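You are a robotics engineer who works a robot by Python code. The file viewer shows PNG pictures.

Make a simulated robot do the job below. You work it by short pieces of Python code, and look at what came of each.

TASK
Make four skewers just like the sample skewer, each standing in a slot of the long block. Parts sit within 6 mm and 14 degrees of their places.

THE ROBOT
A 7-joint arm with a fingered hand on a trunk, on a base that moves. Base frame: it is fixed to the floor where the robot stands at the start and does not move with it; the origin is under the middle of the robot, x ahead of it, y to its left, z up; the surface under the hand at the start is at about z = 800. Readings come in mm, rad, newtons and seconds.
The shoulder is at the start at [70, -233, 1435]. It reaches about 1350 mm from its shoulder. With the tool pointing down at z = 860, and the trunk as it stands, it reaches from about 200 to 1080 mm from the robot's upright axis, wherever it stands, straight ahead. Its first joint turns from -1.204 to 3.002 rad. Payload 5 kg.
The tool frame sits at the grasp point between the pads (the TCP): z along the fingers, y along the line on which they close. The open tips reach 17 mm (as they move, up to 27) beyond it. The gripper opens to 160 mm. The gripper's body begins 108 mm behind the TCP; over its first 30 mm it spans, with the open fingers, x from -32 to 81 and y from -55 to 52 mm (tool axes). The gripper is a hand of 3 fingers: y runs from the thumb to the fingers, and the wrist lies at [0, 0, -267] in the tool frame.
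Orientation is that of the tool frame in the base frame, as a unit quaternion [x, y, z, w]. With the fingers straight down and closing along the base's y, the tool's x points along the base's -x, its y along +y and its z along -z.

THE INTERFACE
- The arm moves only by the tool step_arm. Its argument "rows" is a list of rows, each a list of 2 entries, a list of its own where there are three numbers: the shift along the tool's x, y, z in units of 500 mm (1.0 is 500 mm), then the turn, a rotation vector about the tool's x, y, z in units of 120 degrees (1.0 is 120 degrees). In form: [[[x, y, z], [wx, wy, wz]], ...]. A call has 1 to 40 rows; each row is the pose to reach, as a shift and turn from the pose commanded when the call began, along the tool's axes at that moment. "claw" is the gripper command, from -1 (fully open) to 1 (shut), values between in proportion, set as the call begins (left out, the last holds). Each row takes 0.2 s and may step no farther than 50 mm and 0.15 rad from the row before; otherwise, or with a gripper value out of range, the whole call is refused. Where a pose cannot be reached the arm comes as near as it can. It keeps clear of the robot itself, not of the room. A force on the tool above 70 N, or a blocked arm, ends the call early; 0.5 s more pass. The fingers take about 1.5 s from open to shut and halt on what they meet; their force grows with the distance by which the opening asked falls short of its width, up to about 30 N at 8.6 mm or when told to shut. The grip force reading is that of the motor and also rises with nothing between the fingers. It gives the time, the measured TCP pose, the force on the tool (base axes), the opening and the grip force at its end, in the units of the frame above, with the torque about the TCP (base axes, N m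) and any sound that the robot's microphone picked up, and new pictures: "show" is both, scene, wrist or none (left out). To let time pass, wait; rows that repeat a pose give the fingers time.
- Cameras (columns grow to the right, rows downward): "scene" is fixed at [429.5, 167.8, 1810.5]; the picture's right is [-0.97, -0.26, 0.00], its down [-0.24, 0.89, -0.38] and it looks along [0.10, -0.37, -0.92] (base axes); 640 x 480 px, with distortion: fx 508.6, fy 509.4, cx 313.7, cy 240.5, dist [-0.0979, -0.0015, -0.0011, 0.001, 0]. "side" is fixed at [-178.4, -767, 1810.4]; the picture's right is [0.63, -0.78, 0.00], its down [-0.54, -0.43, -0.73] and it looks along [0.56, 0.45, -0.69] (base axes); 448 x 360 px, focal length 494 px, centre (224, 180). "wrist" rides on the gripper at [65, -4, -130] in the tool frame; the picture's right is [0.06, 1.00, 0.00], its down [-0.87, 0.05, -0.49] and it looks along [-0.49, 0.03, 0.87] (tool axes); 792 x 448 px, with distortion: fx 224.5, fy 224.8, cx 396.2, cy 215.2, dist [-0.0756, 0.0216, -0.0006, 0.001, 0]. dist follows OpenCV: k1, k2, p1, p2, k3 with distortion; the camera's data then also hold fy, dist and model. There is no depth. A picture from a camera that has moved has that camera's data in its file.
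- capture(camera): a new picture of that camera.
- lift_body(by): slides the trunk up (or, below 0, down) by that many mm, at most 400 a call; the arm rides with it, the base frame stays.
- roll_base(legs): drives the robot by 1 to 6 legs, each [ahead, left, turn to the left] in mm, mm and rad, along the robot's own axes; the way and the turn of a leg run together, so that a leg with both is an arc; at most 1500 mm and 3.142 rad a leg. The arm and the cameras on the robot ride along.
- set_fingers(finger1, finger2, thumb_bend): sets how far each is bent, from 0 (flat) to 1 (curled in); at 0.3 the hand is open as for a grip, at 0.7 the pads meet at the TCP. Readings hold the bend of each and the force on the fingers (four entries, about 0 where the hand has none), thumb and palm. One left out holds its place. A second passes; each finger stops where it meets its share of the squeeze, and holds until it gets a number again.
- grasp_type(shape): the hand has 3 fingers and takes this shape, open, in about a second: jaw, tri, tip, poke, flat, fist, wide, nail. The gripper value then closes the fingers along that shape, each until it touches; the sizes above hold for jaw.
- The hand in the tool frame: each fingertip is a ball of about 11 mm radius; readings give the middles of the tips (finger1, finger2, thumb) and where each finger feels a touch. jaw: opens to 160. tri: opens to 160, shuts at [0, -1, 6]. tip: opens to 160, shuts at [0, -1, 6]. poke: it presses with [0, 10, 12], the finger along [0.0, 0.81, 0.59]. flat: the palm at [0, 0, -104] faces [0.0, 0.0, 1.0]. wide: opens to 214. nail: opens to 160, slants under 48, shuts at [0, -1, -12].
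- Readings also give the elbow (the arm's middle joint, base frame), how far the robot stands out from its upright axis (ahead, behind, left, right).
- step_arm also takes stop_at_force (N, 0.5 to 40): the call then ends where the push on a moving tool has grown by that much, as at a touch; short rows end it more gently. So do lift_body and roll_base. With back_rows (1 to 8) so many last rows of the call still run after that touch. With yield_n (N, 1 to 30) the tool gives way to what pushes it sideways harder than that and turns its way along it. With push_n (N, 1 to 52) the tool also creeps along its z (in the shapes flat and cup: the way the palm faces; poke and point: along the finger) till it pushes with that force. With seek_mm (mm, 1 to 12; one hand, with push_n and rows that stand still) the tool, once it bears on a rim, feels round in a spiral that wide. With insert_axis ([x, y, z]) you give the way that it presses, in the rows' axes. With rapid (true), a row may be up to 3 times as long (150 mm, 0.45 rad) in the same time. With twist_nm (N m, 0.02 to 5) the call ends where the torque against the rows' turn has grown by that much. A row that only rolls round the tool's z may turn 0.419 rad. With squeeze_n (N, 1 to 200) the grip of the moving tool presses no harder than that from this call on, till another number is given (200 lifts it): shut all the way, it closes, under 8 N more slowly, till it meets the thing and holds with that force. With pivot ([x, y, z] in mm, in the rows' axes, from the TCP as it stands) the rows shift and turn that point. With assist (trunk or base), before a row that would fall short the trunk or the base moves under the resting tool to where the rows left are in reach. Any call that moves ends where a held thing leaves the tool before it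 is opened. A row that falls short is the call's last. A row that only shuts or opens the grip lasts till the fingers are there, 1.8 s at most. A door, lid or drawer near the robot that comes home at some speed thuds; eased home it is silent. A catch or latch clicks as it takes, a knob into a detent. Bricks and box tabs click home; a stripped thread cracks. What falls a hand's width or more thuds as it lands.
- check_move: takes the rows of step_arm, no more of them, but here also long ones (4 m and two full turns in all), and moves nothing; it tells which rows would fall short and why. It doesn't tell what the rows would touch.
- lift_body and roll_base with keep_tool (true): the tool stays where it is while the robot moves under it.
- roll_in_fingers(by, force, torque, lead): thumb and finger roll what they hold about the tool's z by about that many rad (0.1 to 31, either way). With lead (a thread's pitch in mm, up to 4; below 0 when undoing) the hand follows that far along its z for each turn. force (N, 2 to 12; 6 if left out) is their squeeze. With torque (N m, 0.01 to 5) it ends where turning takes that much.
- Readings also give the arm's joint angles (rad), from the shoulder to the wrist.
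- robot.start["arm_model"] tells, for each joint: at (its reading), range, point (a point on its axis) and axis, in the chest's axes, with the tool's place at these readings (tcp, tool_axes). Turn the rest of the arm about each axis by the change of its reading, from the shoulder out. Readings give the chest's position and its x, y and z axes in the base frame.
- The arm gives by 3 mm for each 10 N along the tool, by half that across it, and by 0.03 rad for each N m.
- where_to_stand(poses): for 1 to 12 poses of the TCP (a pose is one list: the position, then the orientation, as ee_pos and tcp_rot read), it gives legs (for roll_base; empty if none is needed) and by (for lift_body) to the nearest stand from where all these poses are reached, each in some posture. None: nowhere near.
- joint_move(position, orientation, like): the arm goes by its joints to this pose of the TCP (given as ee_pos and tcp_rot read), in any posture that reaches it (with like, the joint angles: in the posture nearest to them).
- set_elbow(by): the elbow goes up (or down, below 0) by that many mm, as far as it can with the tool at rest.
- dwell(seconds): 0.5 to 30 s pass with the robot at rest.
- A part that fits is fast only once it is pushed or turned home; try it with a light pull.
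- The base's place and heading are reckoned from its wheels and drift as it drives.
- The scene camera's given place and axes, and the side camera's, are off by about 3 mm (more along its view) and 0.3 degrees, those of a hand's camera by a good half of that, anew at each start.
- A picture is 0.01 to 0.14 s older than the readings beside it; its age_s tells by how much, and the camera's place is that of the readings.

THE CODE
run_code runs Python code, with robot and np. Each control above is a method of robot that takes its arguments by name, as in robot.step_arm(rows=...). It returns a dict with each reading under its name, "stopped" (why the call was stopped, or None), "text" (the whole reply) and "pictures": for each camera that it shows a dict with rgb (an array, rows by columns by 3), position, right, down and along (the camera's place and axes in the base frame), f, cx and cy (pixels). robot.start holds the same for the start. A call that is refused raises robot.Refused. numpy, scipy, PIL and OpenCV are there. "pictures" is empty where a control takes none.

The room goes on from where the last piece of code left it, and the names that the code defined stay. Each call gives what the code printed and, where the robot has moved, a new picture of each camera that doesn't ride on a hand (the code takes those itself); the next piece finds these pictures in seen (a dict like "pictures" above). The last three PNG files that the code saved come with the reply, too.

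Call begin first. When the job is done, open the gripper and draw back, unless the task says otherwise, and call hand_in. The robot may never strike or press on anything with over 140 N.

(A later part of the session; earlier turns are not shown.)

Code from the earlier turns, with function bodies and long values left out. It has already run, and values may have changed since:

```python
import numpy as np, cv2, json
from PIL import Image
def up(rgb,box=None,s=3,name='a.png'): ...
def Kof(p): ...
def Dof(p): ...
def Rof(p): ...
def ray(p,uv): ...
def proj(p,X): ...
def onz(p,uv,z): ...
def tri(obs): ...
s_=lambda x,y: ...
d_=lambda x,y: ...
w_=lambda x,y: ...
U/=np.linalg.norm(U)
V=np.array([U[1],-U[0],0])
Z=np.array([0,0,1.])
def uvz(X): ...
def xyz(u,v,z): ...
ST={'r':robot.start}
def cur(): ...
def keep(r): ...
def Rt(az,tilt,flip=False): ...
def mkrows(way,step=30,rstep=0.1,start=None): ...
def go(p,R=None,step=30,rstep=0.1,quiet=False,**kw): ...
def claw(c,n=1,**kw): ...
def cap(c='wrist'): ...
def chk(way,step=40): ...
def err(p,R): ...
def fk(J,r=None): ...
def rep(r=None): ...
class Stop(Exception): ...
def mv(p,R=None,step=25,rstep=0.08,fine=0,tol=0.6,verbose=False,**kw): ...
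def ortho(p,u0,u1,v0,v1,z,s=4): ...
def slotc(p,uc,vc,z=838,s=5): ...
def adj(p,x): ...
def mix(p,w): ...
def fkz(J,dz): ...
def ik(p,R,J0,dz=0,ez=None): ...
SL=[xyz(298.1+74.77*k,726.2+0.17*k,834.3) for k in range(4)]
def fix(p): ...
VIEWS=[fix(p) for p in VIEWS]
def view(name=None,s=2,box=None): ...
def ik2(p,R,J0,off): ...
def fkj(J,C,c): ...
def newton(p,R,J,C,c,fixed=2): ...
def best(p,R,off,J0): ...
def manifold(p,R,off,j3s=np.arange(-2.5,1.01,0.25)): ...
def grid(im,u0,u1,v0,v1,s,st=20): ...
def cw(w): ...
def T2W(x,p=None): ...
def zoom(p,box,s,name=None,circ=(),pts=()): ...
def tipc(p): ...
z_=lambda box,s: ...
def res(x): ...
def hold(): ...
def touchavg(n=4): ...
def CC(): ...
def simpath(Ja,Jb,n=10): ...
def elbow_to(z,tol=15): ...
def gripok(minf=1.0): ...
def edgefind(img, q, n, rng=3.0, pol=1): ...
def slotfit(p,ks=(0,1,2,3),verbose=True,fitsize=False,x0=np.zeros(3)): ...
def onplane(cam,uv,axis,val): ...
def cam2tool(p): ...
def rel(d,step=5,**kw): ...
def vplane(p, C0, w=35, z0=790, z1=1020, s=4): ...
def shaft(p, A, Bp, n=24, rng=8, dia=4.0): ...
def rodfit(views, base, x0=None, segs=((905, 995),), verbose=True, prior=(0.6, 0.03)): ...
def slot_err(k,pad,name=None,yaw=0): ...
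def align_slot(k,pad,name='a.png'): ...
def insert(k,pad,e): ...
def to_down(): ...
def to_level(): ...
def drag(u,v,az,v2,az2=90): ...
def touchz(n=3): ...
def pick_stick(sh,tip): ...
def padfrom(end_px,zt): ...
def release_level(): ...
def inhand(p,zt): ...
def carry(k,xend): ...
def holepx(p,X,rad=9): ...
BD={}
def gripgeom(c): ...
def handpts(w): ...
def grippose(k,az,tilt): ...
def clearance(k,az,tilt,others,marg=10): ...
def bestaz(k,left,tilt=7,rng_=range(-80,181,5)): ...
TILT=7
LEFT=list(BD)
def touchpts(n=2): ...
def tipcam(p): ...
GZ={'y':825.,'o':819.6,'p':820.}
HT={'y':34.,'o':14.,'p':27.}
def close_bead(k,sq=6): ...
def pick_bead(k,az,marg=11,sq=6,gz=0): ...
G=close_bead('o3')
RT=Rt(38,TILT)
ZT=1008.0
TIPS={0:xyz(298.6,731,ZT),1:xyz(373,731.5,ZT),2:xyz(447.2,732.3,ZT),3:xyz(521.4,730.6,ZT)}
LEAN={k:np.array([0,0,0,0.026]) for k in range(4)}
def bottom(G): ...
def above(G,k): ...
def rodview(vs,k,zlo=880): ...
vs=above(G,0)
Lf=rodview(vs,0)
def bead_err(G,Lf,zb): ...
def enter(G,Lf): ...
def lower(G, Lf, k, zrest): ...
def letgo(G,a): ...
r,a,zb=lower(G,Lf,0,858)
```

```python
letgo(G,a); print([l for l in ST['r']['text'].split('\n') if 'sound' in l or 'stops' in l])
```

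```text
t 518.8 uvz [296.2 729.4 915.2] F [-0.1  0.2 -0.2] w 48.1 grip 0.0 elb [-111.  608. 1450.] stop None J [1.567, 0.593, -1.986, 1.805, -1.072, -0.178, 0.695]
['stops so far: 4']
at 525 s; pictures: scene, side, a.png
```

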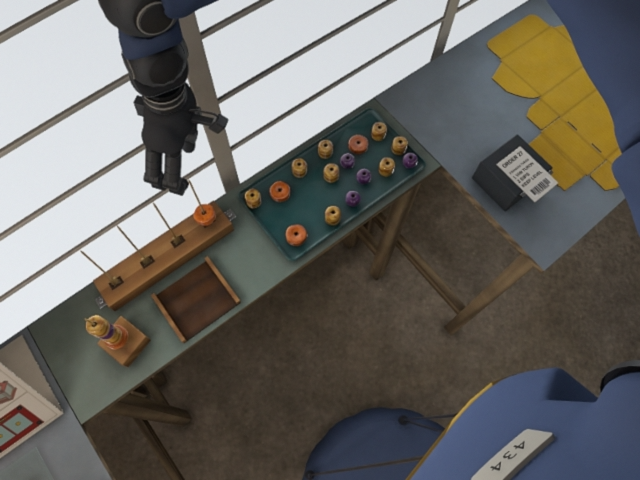

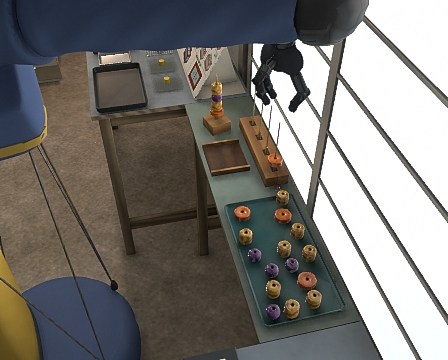

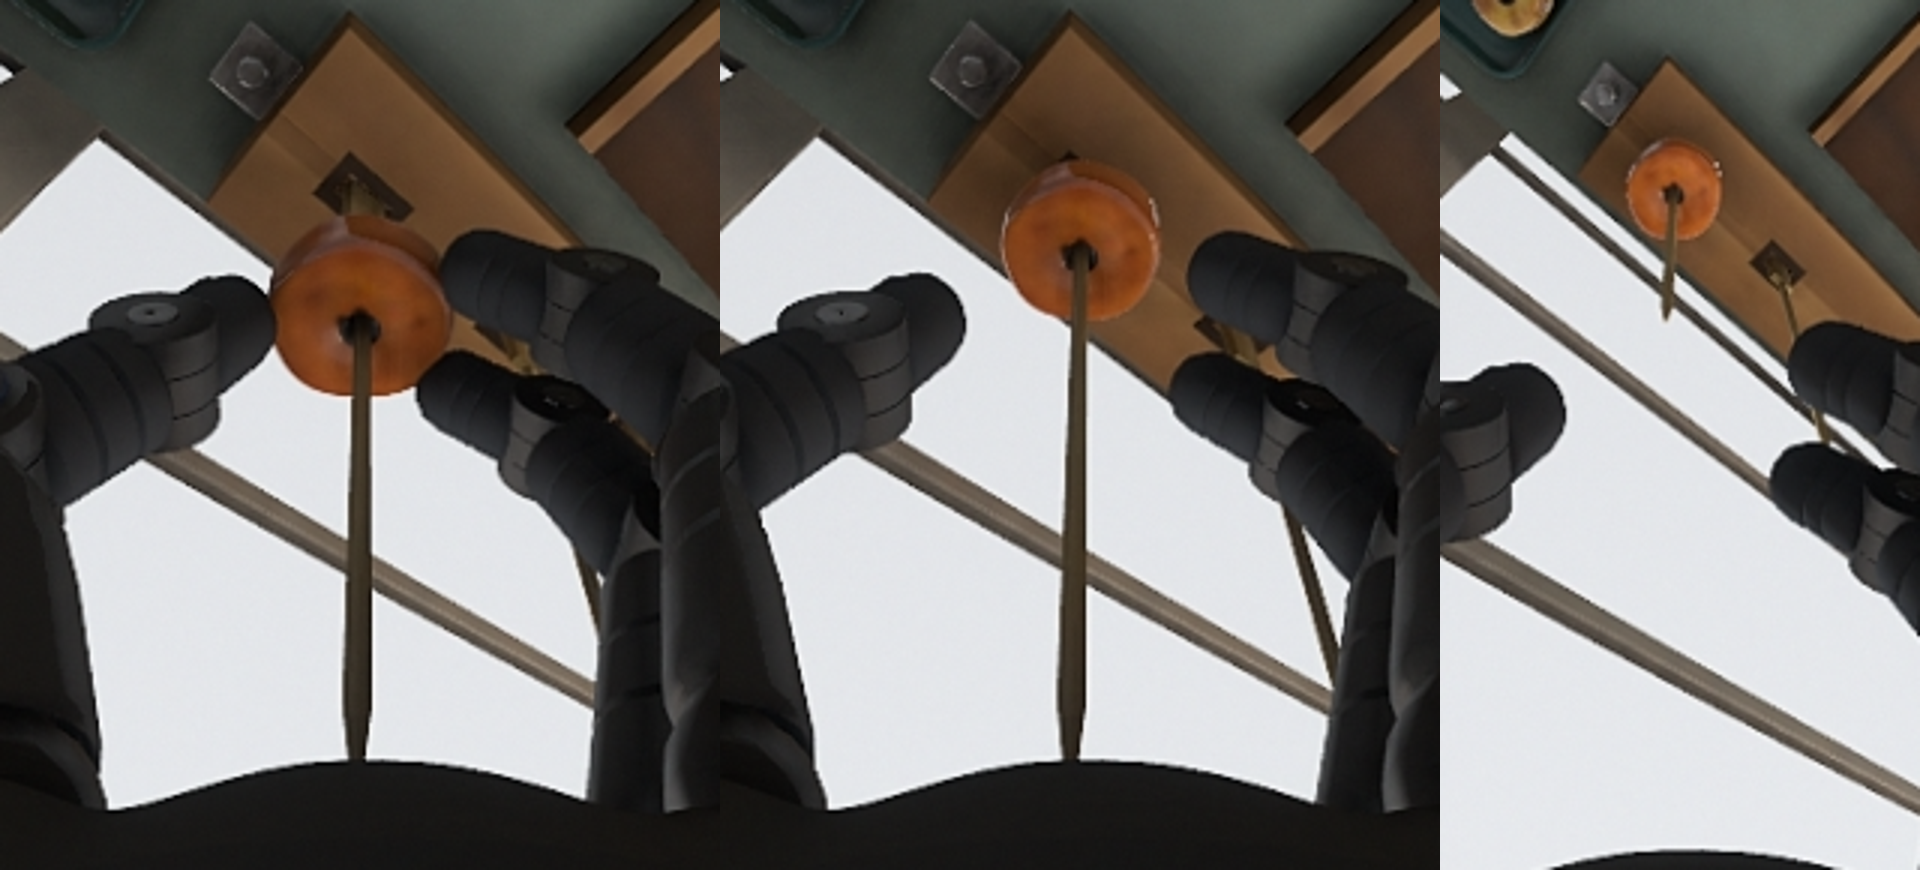

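```python
STACK={0:['o'],1:[],2:[],3:[]}; SH0=xyz(-0.8,0.7,0.1)
REST={0:858,1:874,2:909,3:937}; TOPZ={0:860,1:876,2:911,3:940}
def getshift(p):
    ks=[k for k in range(4) if not STACK[k]]
    if ks:
        import io,contextlib
        with contextlib.redirect_stdout(io.StringIO()): s=slotfit(p,ks=ks,verbose=False,x0=SH0)
        if s is not None and np.linalg.norm(s-SH0)<2.2: return 0.7*s+0.3*SH0
    return SH0
def above(G,k):
    b=bottom(G); q,Q=cur(); t=TIPS[k]+72*Z-RT@b; uq=uvz(q)
    mv(xyz(min(uq[0],160),min(uq[1],660),1000),None,step=25)
    mv(xyz(200,680,t[2]),RT,step=25,rstep=0.1); gripok()
    vs=[]
    for off in (-25*U+10*V+15*Z,65*U,0*U):
        mv(t+off,RT,step=25); p=view(); vs.append((p,getshift(p)))
    rep(); gripok()
    uv=holepx(tipcam(p),G['top']); print('  hole moved in hand by px',None if uv is None else uv-G['uv'])
    if uv is None or np.linalg.norm(uv-G['uv'])>2.5: view('a.png'); raise Stop('bead moved in the hand')
    return vs
def rodview(vs,k,name='b.png'):
    zlo=TOPZ[len(STACK[k])]+20
    x,Lf=rodfit(vs,SL[k]-10*Z,x0=LEAN[k]*[0,0,1,0.5],segs=((zlo,997),))
    ims=[]
    for p,sh in vs:
        c=proj(p,Lf(980)+sh).astype(int); ims.append(zoom(p,(c[0]-45,max(0,c[1]-60),c[0]+45,max(0,c[1]-60)+100),4,pts=[proj(p,Lf(z)+sh) for z in (zlo,ZT)]))
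    Image.fromarray(np.hstack(ims)).save(name); print('tip',uvz(Lf(ZT)),'was',uvz(TIPS[k]))
    if abs(x[2])>0.02 or abs(x[3])>0.04: raise Stop('odd lean')
    LEAN[k]=x; TIPS[k]=Lf(ZT); return Lf
def bead_err(G,Lf,zb,quiet=False):
    p=view(); sh=getshift(p); t,R=cam2tool(p); b=t+R@bottom(G)-sh
    e=Lf(min(zb,ZT))-b; e[2]=zb-b[2]
    if not quiet: print('  hole bottom z %.1f'%b[2],'to go',uvz(e))
    return e
def enter(G,Lf):
    e=bead_err(G,Lf,ZT+18,True); rel(e,step=12)
    for i in range(3):
        e=bead_err(G,Lf,ZT+7,True)
        if i and np.linalg.norm(e[:2])<0.9: break
        r=rel(e,step=4,stop_at_force=2)
    e=bead_err(G,Lf,ZT-HT[G['c']]-16); ims=[zoom(VIEWS[-1],(330,100,470,260),4)]
    e[:2]*=0.6
    r=rel(e,step=2,stop_at_force=2); hold()
    bead_err(G,Lf,ZT-HT[G['c']]-16); ims.append(zoom(VIEWS[-1],(330,100,470,260),4))
    Image.fromarray(np.hstack(ims)).save('c.png'); print('entered' if not r['stopped'] else 'STOPPED')
    return r
def lower(G,Lf,k):
    zrest=REST[len(STACK[k])]
    p=view(); sh=getshift(p); t,R=cam2tool(p); b=t+R@bottom(G)-sh
    zmin=b[2]-((t-sh)[2]-(ZT-95)); zb=max(zrest+1.0,zmin)
    for z in ([(b[2]+zb)/2,zb] if b[2]-zb>35 else [zb]):
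        e=bead_err(G,Lf,z,True); r=rel(e,step=4,stop_at_force=2.5)
        if r['stopped']: break
    e=bead_err(G,Lf,zb); a=zoom(VIEWS[-1],(300,90,500,380),2)
    if r['stopped'] and -e[2]>6: hold(); view('a.png'); raise Stop('stopped early')
    return a
def letgo(G,a,k):
    claw(cw(gripgeom(G['c'])[0]+8),4)
    p=view(); b=zoom(p,(300,90,500,380),2)
    q,Q=cur(); r=rel([0,0,1045-q[2]],step=5,stop_at_force=2.5)
    if r['stopped']: view('a.png'); raise Stop('touch on the way up')
    rel([0,0,25],step=13); STACK[k].append(G['c'])
    p=view(); return np.hstack([a,b,zoom(p,(300,60,500,350),2)])
def back_to_tray():
    mv(xyz(190,670,1070),None,step=30)
    mv(xyz(130,640,980),None,step=30)
def fetch(kb,az,k,**kw):
    global G,Lf,KCUR
    back_to_tray(); G=pick_bead(kb,az,**kw); KCUR=k
    vs=above(G,k); Lf=rodview(vs,k); enter(G,Lf)
def finish():
    a=lower(G,Lf,KCUR); im=letgo(G,a,KCUR); print(STACK); return im
fetch('o1',55,1)
```

```text
hole off [ 0.4 -0.2] move [  0.8   0.3 -26.8]
 hole off [-0.1  0.2] move [ -1.8   0.9 -17.6]
  ff [3.2, 1.9, 0.0, 0.0, 5.1, 0.1] w 32.0 touch [[10.4, 19.6, 7.5], [-10.0, 19.0, 8.8], [0.1, -19.8, 8.6]]
  ff [3.5, 1.9, 0.0, 0.1, 5.1, 0.0] w 31.7 touch [[10.2, 20.0, 8.1], [-9.8, 18.4, 9.0], [-0.1, -19.9, 8.8]]
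  ff [3.6, 1.8, 0.1, 0.0, 5.1, 0.0] w 31.7 touch [[10.0, 19.9, 8.0], [-9.9, 17.6, 8.8], [-0.3, -20.2, 8.9]]
 hole in tool: open [0.8 3.2 6.9] shut [0.3 1.1 7.2] lifted [0.2 1.3 7.2] | across: hole [-0.6  1.3] contacts [1.2 0.6] r 20.9 grip below top 1.3
t 548.3 uvz [ 373.4  730.5 1099.9] F [-0.1  1.  -0.8] w 31.7 grip 6.3 elb [ -60.  615. 1561.] stop None J [1.785, 0.501, -1.881, 1.854, -1.236, 0.03, 0.857]
  hole moved in hand by px [-0.5 -0.3]
rod [0.27, 0.04] lean deg [0.01, 1.72] n 60 med 0.23
tip [ 373.2  731.9 1008. ] was [ 373.   731.5 1008. ]
  hole bottom z 1014.5 to go [ -0.2  -1.1 -36.5]
  t 554.9 ff [2.9, 2.0, 0.1, 0.0, 4.2, 0.0] tips [[15.0, 27.1, 6.6], [-15.2, 25.5, 6.5], [0.0, -28.6, 4.4]] touch [[10.4, 19.6, 8.2], [-9.8, 17.4, 9.1], [0.4, -19.6, 9.8]]
  hole bottom z 978.5 to go [ 0.5  0.1 -0.5]
entered
at 555 s; pictures: scene, side, a.png, b.png, c.png
```

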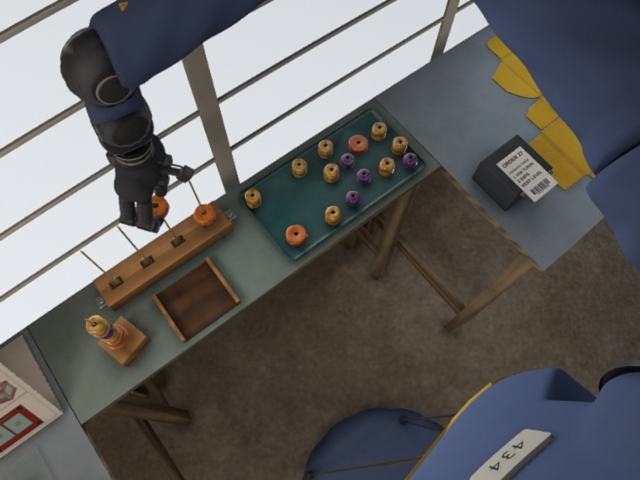

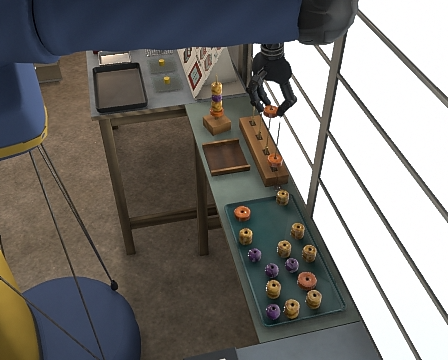

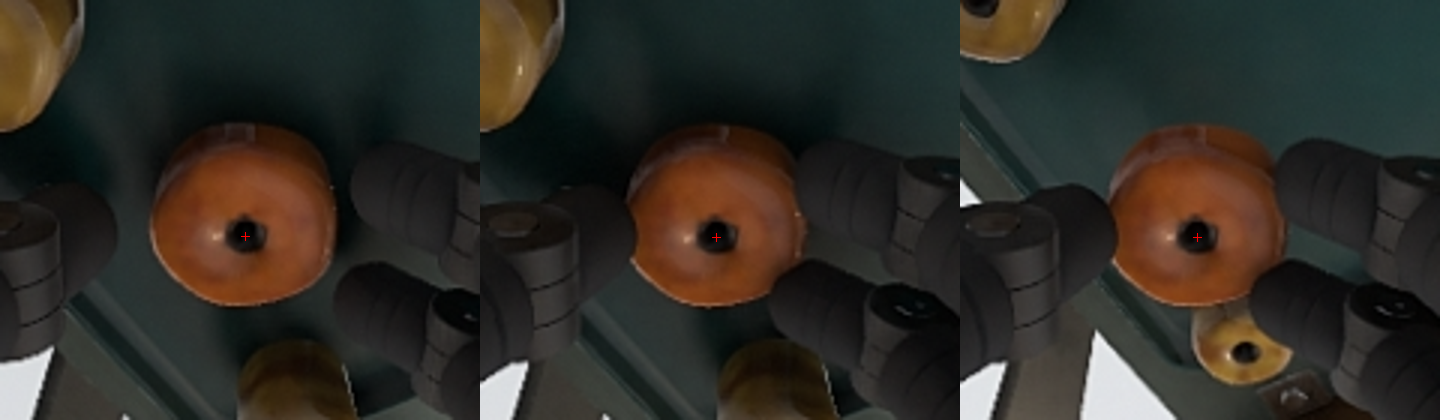

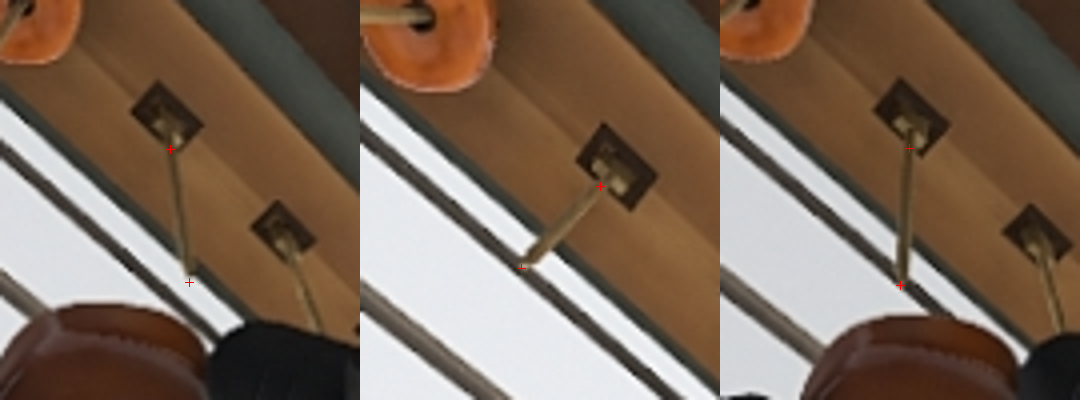

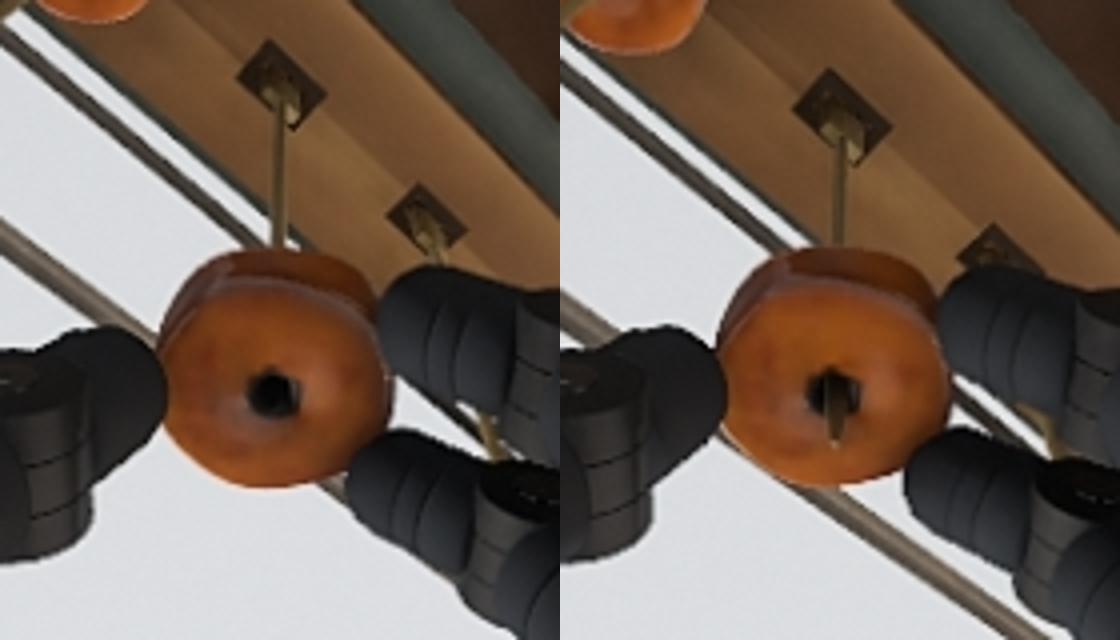

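```python
im=finish(); Image.fromarray(im).save('d.png')
def pick_bead(k,az,marg=11,sq=6,gz=0,tilt=None):
    c=k[0]; tilt=(3 if c=='o' else TILT) if tilt is None else tilt
    t,R,w=grippose(k,az,tilt); t=t+gz*Z
    q,Q=cur()
    mv([t[0],t[1],max(q[2],905) if q[2]<960 else 930],R,step=30,rstep=0.12,claw=cw(w+marg))
    mv(t+45*Z,R,step=15)
    for h in (18,0):
        p=view(); uv=holepx(p,BD[k]); X=onz(p,uv,BD[k][2]); tc,Rc=cam2tool(p)
        goal=np.array([X[0],X[1],GZ[c]+gz])-R@[0,gripgeom(c)[1],6]+h*Z
        print(' hole off',uvz(X-BD[k])[:2],'move',uvz(goal-tc))
        r=rel(goal-tc,step=5 if h else 3,stop_at_force=2.5)
        if r['stopped']:
            hold()
            if h or cur()[0][2]-goal[2]>2.5: view('a.png'); raise Stop('touch on the way down')
    if c=='o' and not r['stopped']:
        r=rel([0,0,-4],step=0.6,stop_at_force=1.5); hold()
    return close_bead(k,sq)
GZ['o']=819
print(clearance('o4',95,3,[j for j in LEFT if j!='o4']),bestaz('o2',LEFT,3))
back_to_tray(); G=pick_bead('o4',95)
```

```text
hole bottom z 891.4 to go [-2.6  0.5  0.4]
{0: ['o'], 1: ['o'], 2: [], 3: []}
(np.float64(12.97094688030775), np.float64(12.75012698657325), np.float64(24.97131053630187)) (np.float64(4.966688733275403), 5, np.float64(12.023191823358285), np.float64(1.2966887332754027), np.float64(148.86180602280285))
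 hole off [-0.8  0.4] move [ -0.4   1.3 -26.7]
 hole off [-0.  -0.5] move [ -0.2   0.1 -18. ]
t 580.5 uvz [-86.8 691.6 823.9] F [ 0.1 -0.7  1.2] w 52.2 grip 0.0 elb [-347.  437. 1432.] stop stopped in row 6: the force on the tool changed by as much as was asked; the commanded pose now lies on the row's line, as far along as the tool got J [1.517, 1.108, -2.131, 1.744, -0.937, -0.091, -0.878]
  t 580.5 ff [0.1, 0.1, 0.1, 0.1, 0.0, 0.0] tips [[15.1, 37.5, 6.0], [-14.5, 36.7, 5.8], [0.3, -37.8, 5.2]] touch None
  ff [1.5, 2.2, 0.0, 0.0, 3.8, 0.0] w 35.8 touch [[10.9, 20.5, 5.8], [-8.9, 23.1, 5.8], [-1.0, -18.2, 5.6]]
  ff [1.6, 2.1, 0.1, 0.0, 3.7, 0.0] w 35.8 touch [[10.8, 20.8, 6.2], [-8.6, 23.4, 6.2], [-1.2, -18.0, 6.0]]
  ff [1.7, 2.1, 0.1, 0.0, 3.7, 0.0] w 35.8 touch [[11.0, 21.4, 6.1], [-9.2, 23.1, 5.8], [-1.0, -18.1, 5.8]]
 hole in tool: open [-0.6  2.9  3.4] shut [-0.5  3.2  3.2] lifted [-0.5  3.3  3.2] | across: hole [-0.7  3.3] contacts [-1.   3.4] r 21.5 grip below top 2.8
at 587 s; pictures: scene, side, d.png, a.png
```

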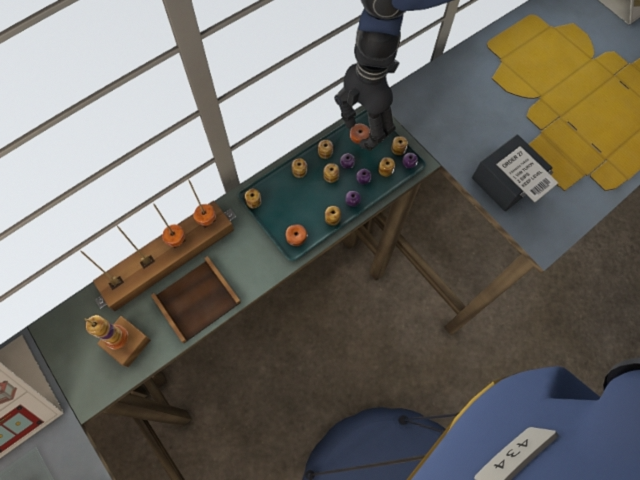

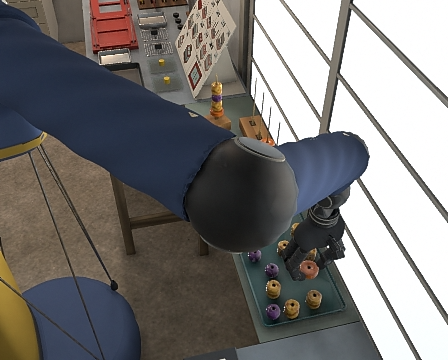

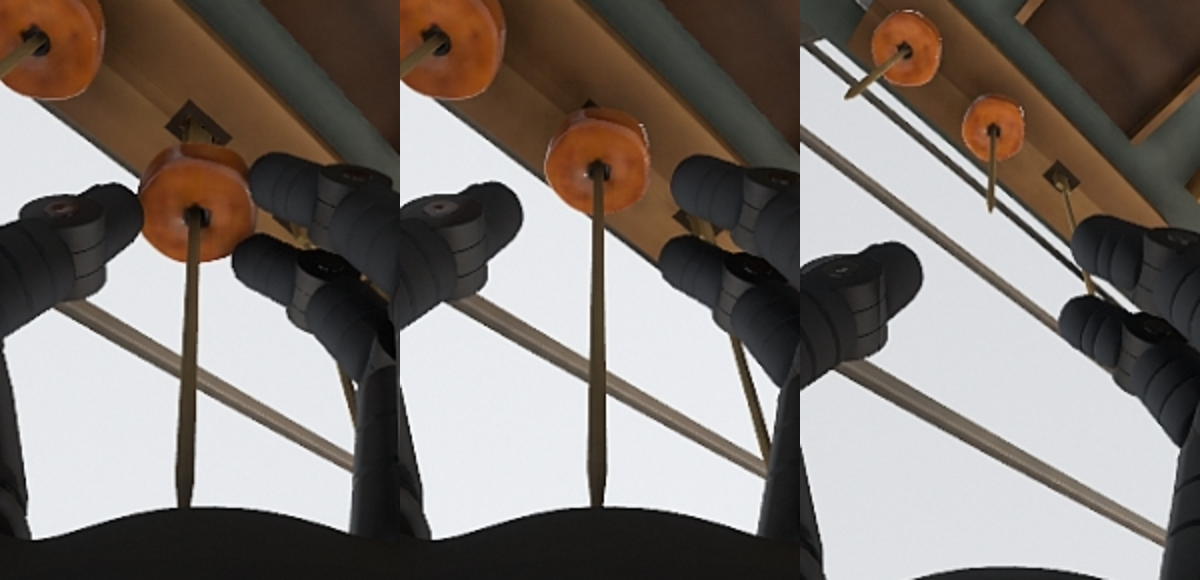

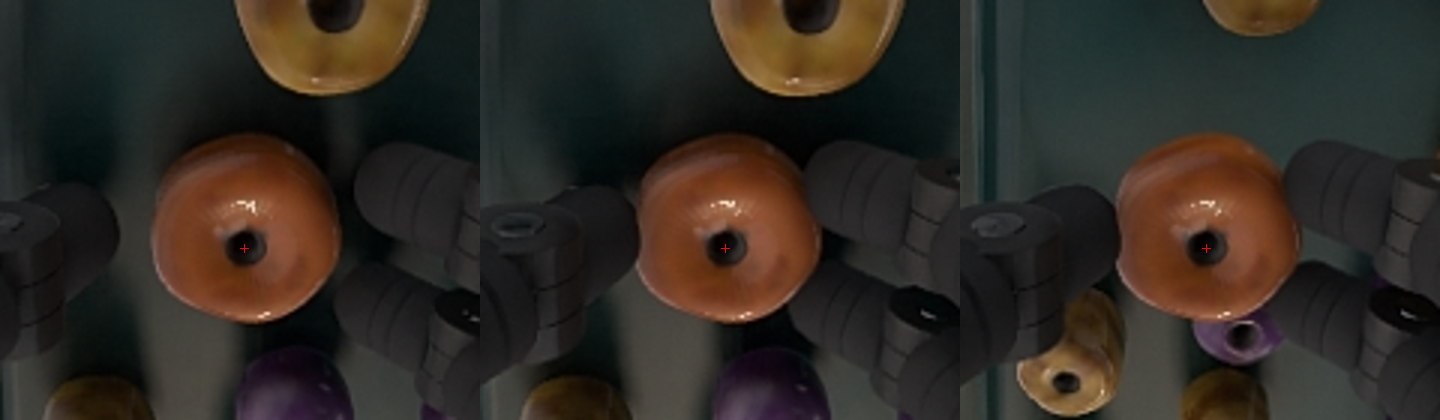

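```python
KCUR=3; vs=above(G,3); Lf=rodview(vs,3); enter(G,Lf); rep()
p=VIEWS[-1]; t,R=cam2tool(p); print('sample in tool',R.T@(xyz(573,619.5,t[2])-t))
```

```text
t 598.7 uvz [ 513.8  731.7 1096.4] F [ 0.3 -0.3 -0.3] w 35.2 grip 6.2 elb [  83.  632. 1578.] stop None J [1.792, 0.241, -1.915, 1.665, -1.19, 0.089, 0.944]
  hole moved in hand by px [-0.4 -0.4]
rod [0.6, 1.18] lean deg [-0.24, 1.38] n 60 med 0.18
tip [ 522.2  732.3 1008. ] was [ 521.4  730.6 1008. ]
  hole bottom z 1013.7 to go [  0.5  -0.7 -35.7]
  t 605.2 ff [2.8, 3.0, 0.0, 0.1, 5.4, 0.0] tips [[14.8, 28.7, 6.0], [-15.1, 29.3, 5.6], [-0.1, -28.9, 5.1]] touch [[11.2, 20.0, 6.1], [-8.7, 22.8, 5.5], [-1.1, -17.9, 6.2]]
  hole bottom z 979.1 to go [-0.1 -0.1 -1.1]
entered
t 605.2 uvz [519.4 733.  996.7] F [ 0.6 -0.7 -0.6] w 35.2 grip 5.9 elb [  99.  638. 1515.] stop None J [1.695, 0.213, -1.983, 1.616, -1.107, 0.007, 0.922]
sample in tool [ 56.2 112.2  -6.2]
at 605 s; pictures: scene, side, b.png, c.png
```

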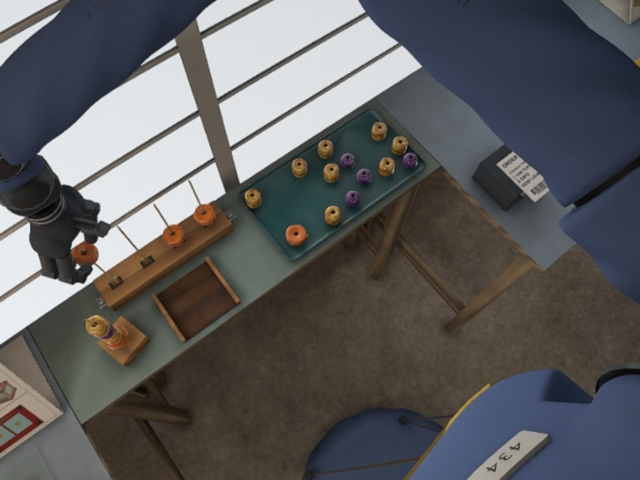

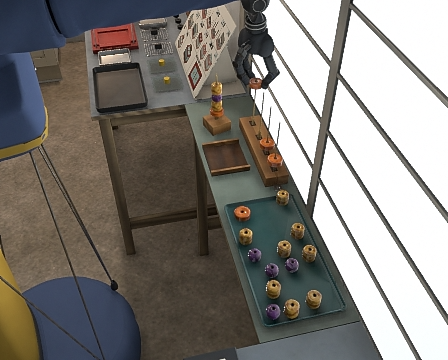

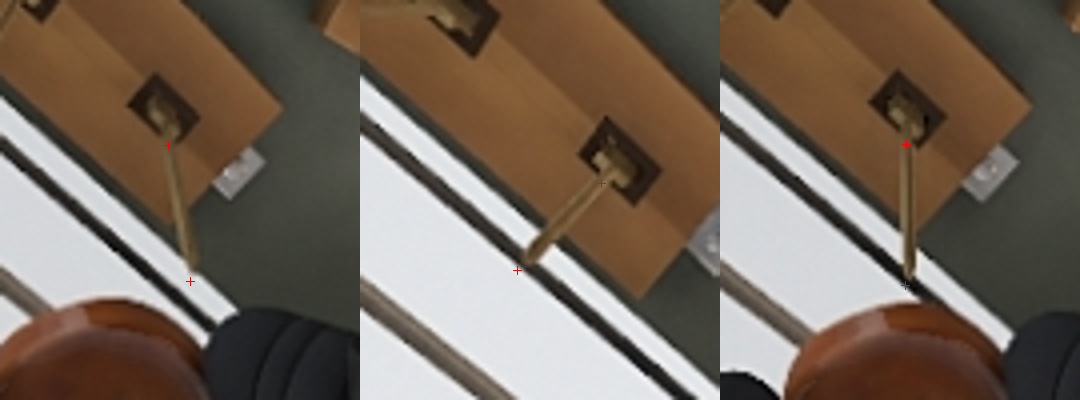

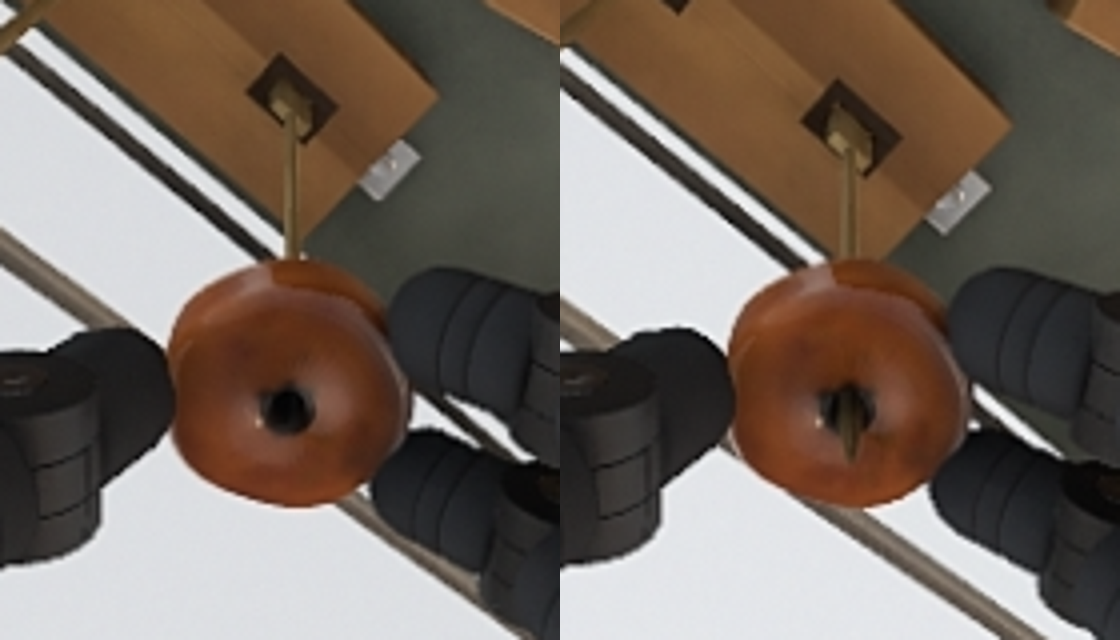

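```python
im=finish(); Image.fromarray(im).save('d.png')
back_to_tray()
for az in range(-90,241,15): print(az,np.round(clearance('o2',az,3,[j for j in LEFT if j!='o2'],9),1).tolist(),end=' ; ')
t,R,w=grippose('o2',215,3); print(); chk([(t+100*Z,Rt(130,3)),(t+100*Z,R),(t,R)])
```

```text
hole bottom z 894.1 to go [0.6 0.5 1.9]
{0: ['o'], 1: ['o'], 2: [], 3: ['o']}
-90 [46.8, -2.0, 122.6] ; -75 [49.5, -2.0, 121.7] ; -60 [40.1, -1.1, 124.9] ; -45 [27.9, 0.5, 132.2] ; -30 [17.2, -0.7, 143.1] ; -15 [10.6, -0.6, 148.9] ; 0 [10.7, 0.9, 149.1] ; 15 [17.3, 0.8, 148.0] ; 30 [28.1, 0.7, 145.7] ; 45 [40.6, -1.1, 140.4] ; 60 [53.2, -1.7, 129.5] ; 75 [55.5, -1.6, 122.2] ; 90 [47.1, -0.8, 119.2] ; 105 [34.9, -0.1, 120.6] ; 120 [23.7, -0.1, 118.9] ; 135 [15.2, 0.4, 115.2] ; 150 [11.9, 0.4, 112.5] ; 165 [14.7, -1.4, 111.0] ; 180 [14.1, -1.8, 110.8] ; 195 [14.0, -1.4, 111.9] ; 210 [19.8, 0.4, 114.2] ; 225 [29.4, 2.5, 117.6] ; 240 [40.3, -1.1, 121.8] ; 
every row is in reach
fingertips at the last pose, as now bent (base frame): [[587.0, -264.0, 816.0], [557.0, -262.0, 817.0], [575.0, -192.0, 817.0]]
at 624 s; pictures: scene, side, d.png
```

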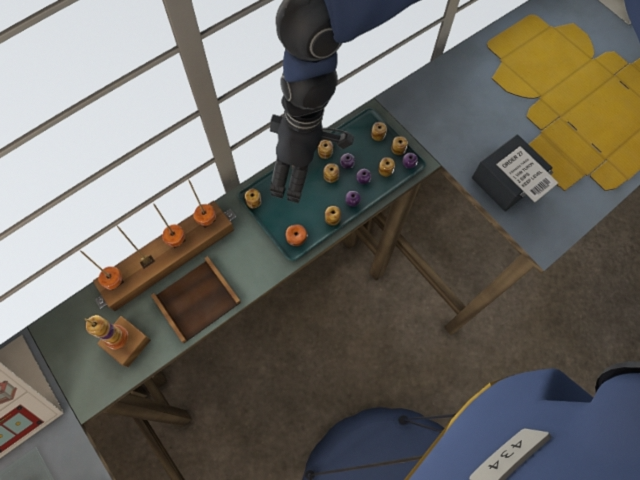

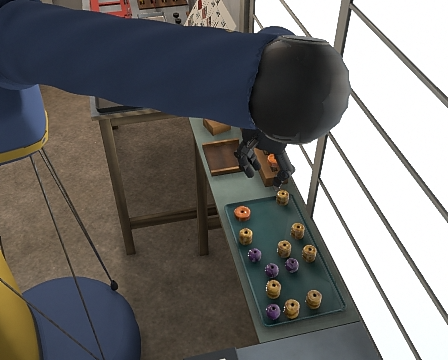

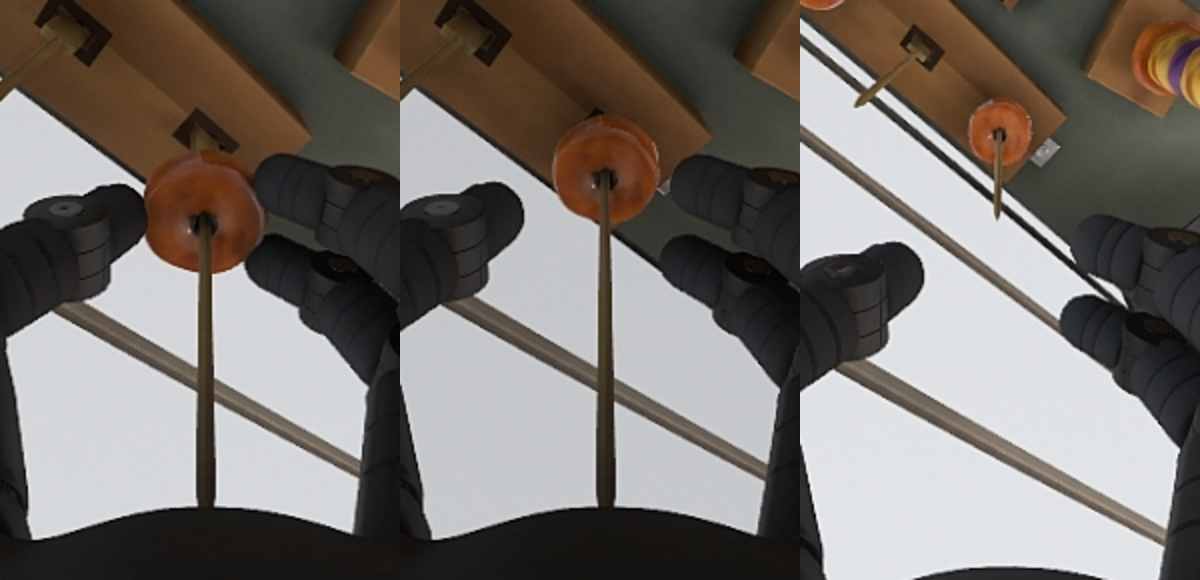

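```python
mv(xyz(140,610,950),Rt(130,3),rstep=0.12)
G=pick_bead('o2',225,marg=9); rep()
mv(xyz(150,610,950),Rt(130,3),rstep=0.1); mv(xyz(150,620,970),Rt(60,5),rstep=0.1)
KCUR=2; vs=above(G,2); Lf=rodview(vs,2); enter(G,Lf)
```

```text
hole off [0.3 0.1] move [ -1.3   1.2 -26.1]
 hole off [-0.4  0. ] move [ -0.4  -0.2 -18.6]
t 637.1 uvz [163.4 593.3 823.9] F [0.4 0.1 1. ] w 48.6 grip 0.1 elb [-170.  577. 1422.] stop stopped in row 6: the force on the tool changed by as much as was asked; the commanded pose now lies on the row's line, as far along as the tool got J [1.525, 0.71, -2.185, 1.97, -1.025, -0.251, -2.545]
  t 637.1 ff [1.9, 0.0, 0.1, 0.0, 0.1, 0.0] tips [[15.2, 33.6, 5.5], [-14.5, 35.2, 5.3], [0.1, -37.5, 4.8]] touch [[20.4, 34.6, 19.4], None, None]
  ff [5.0, 3.1, 0.1, 0.0, 5.8, 0.1] w 34.6 touch [[16.3, 24.8, 11.8], [-11.8, 19.8, 6.4], [2.1, -19.2, 5.1]]
  ff [2.7, 3.0, 0.1, 0.1, 5.8, 0.0] w 34.5 touch [[12.2, 21.8, 6.8], [-12.0, 20.5, 6.4], [1.5, -19.2, 5.1]]
  ff [3.7, 2.8, 0.0, 0.0, 6.3, 0.1] w 34.8 touch [[11.6, 22.4, 6.0], [-11.9, 20.2, 5.8], [1.6, -19.2, 5.4]]
 hole in tool: open [0.2 1.1 3.8] shut [-0.1  2.9  3.9] lifted [-0.2  2.8  3.9] | across: hole [-0.4  2.9] contacts [1.3 2.9] r 22.0 grip below top 1.9
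t 643.9 uvz [163.2 595.4 868.5] F [-0.7 -0.6 -0.3] w 34.8 grip 5.9 elb [-180.  576. 1449.] stop None J [1.583, 0.733, -2.159, 2.026, -1.082, -0.213, -2.51]
t 658.2 uvz [ 447.9  733.5 1098. ] F [ 0.9 -0.  -0.5] w 34.4 grip 5.7 elb [  18.  630. 1570.] stop None J [1.791, 0.36, -1.904, 1.758, -1.211, 0.056, 0.901]
  hole moved in hand by px [0.2 0.5]
rod [0.75, -2.36] lean deg [-0.38, 3.51] n 59 med 0.24
tip [ 447.2  735.4 1008. ] was [ 447.2  732.3 1008. ]
Traceback (most recent call last):
  File "code74", line 5, in <module>
    KCUR=2; vs=above(G,2); Lf=rodview(vs,2); enter(G,Lf)
                              ~~~~~~~^^^^^^
  File "code70", line 29, in rodview
    if abs(x[2])>0.02 or abs(x[3])>0.04: raise Stop('odd lean')
                                         ^^^^^^^^^^^^^^^^^^^^^^
Stop: odd lean
at 658 s; pictures: scene, side, a.png, b.png
```

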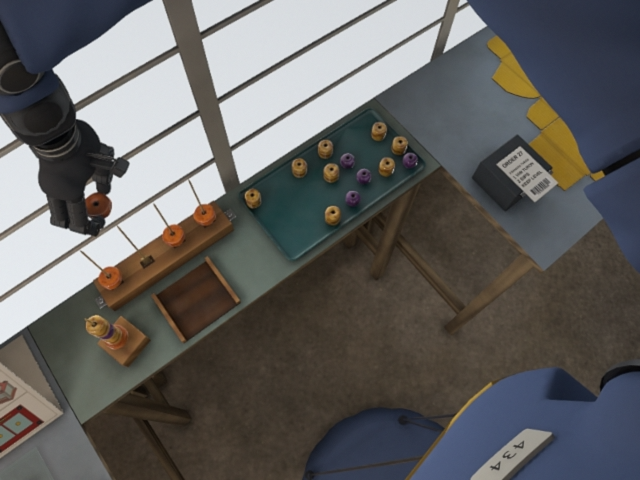

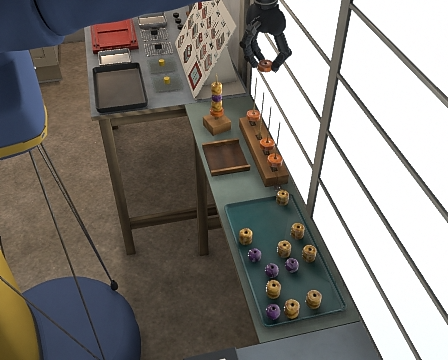

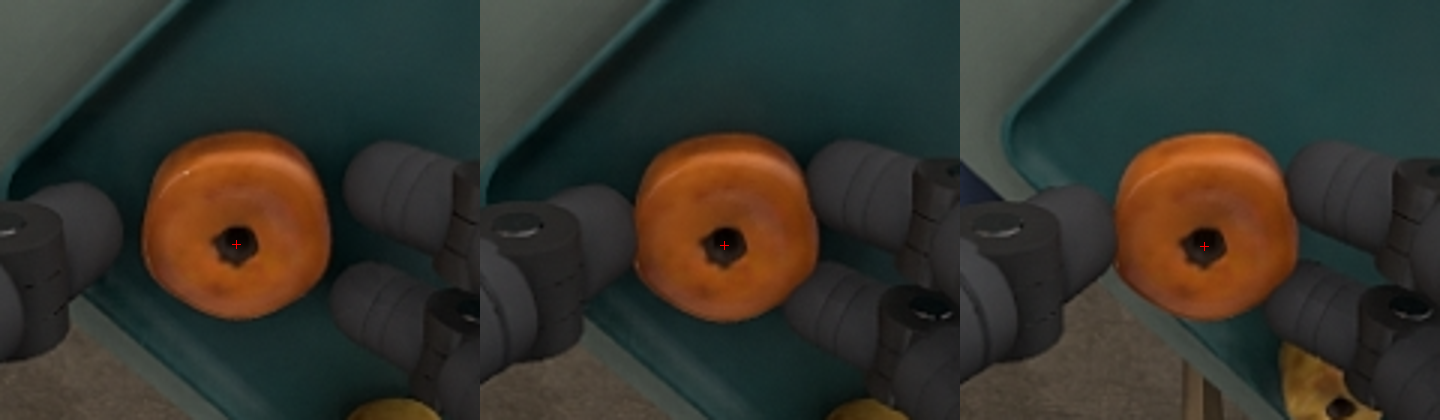

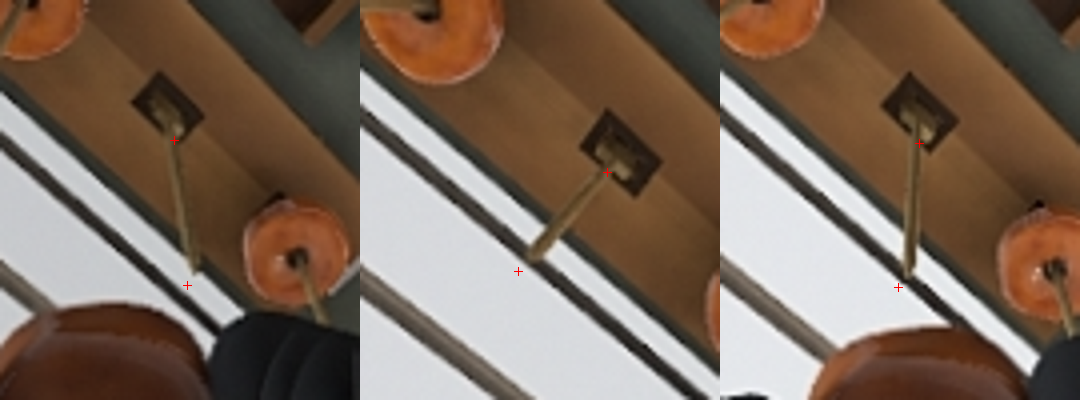

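```python
TIP0={0:xyz(298.6,731,ZT),1:xyz(373,731.5,ZT),2:xyz(447.2,732.3,ZT),3:xyz(521.4,730.6,ZT)}
def tippx(p,k,sh,dbg=False):
    C0=SL[k].copy(); C0[2]=ZT; q=proj(p,C0+sh); d=q-proj(p,SL[k]+sh+100*Z); d/=np.linalg.norm(d)
    r=16; x0,y0=int(q[0])-r,int(q[1])-r; S=4
    im=cv2.resize(np.ascontiguousarray(p['rgb'][y0:y0+2*r,x0:x0+2*r]),None,fx=S,fy=S,interpolation=cv2.INTER_CUBIC).astype(float)
    Rr,Gg,Bb=im[...,0],im[...,1],im[...,2]
    m=((Gg-Bb)>14)&((Rr-Bb)>26)&((Rr-Gg)<0.27*Rr)
    n,lab,st,cen=cv2.connectedComponentsWithStats(m.astype(np.uint8))
    best=None
    for i in range(1,n):
        yy,xx=np.nonzero(lab==i); P=np.c_[x0+(xx+.5)/S-.5,y0+(yy+.5)/S-.5]; a=(P-q)@d
        if len(P)<150 or a.min()>-9: continue
        e=P[a>a.max()-2.0]; c=e.mean(0); c=c+d*(a.max()-(c-q)@d)
        if np.linalg.norm(c-q)<9 and (best is None or a.max()>best[0]): best=(a.max(),c)
    if dbg:
        o=im.clip(0,255).astype(np.uint8).copy()
        if best: cv2.drawMarker(o,(int((best[1][0]-x0+.5)*S),int((best[1][1]-y0+.5)*S)),(255,0,0),cv2.MARKER_CROSS,7,1)
        return (best[1] if best else None),np.vstack([o,np.repeat(m[...,None],3,2).astype(np.uint8)*255])
    return best[1] if best else None
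hi=[p for p in VIEWS if p['tp'][2]>1085 and uvz(p['tp'])[1]>700 and abs(p['tR'][2,2]+0.99)<0.02]
ims=[]
for j,p in enumerate(hi):
    k=[0,1,3,2][j//3]; uv,im=tippx(p,k,SH0,True); ims.append(im)
    if uv is not None:
        X=onz(p,uv,ZT)-SH0; dr=TIP0[k]-p['position']; dr[2]=0; dr/=np.linalg.norm(dr); print(k,uvz(X-TIP0[k])[:2],'along view %.1f'%((X-TIP0[k])@dr))
Image.fromarray(np.hstack(ims)).save('a.png')
```

```text
0 [0.3 0.8] along view 0.8
1 [0.1 0.8] along view 0.8
3 [-1.2 -1.7] along view -1.9
2 [ 1.9 -1. ] along view -2.2
2 [ 0.4 -0.7] along view -0.8
2 [ 0.3 -0.6] along view -0.7
Traceback (most recent call last):
  File "code75", line 24, in <module>
    k=[0,1,3,2][j//3]; uv,im=tippx(p,k,SH0,True); ims.append(im)
      ~~~~~~~~~^^^^^^
IndexError: list index out of range
at 658 s; pictures: none, as the robot has not moved
```

```python
ims=[]
for j,p in enumerate(hi):
    uu=uvz(p['tp'])[0]; k=int(np.argmin([min(abs(uu-uvz(SL[k])[0]-o) for o in (0,-25,-60,60)) for k in range(4)]))
    k=([0]*4+[1]*4+[3]*4+[2]*3)[j] if len(hi)==15 else k
    uv,im=tippx(p,k,SH0,True); ims.append(im)
    if uv is not None:
        X=onz(p,uv,ZT)-SH0; dr=TIP0[k]-p['position']; dr[2]=0; dr/=np.linalg.norm(dr); print(k,round(uu),uvz(X-TIP0[k])[:2],'along view %.1f'%((X-TIP0[k])@dr))
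    else: print(k,round(uu),None)
Image.fromarray(np.vstack([np.hstack(ims[:8]),np.hstack(ims[8:]+[ims[0]*0]*(16-len(ims)))])).resize((1536,768)).save('a.png')
```

```text
0 237 None
0 352 [0.3 0.8] along view 0.8
0 296 None
0 296 None
1 348 None
1 435 [0.1 0.8] along view 0.8
1 373 [ 8.5 -6.5] along view 0.8
1 373 None
3 492 [-1.2 -1.7] along view -1.9
3 585 [ 1.8 -0.3] along view -0.5
3 514 [ 0.3 -0.7] along view -0.3
3 514 [ 0.3 -0.7] along view -0.2
2 418 None
2 507 [ 0.6 -0.1] along view -0.1
2 448 None
at 658 s; pictures: a.png
```

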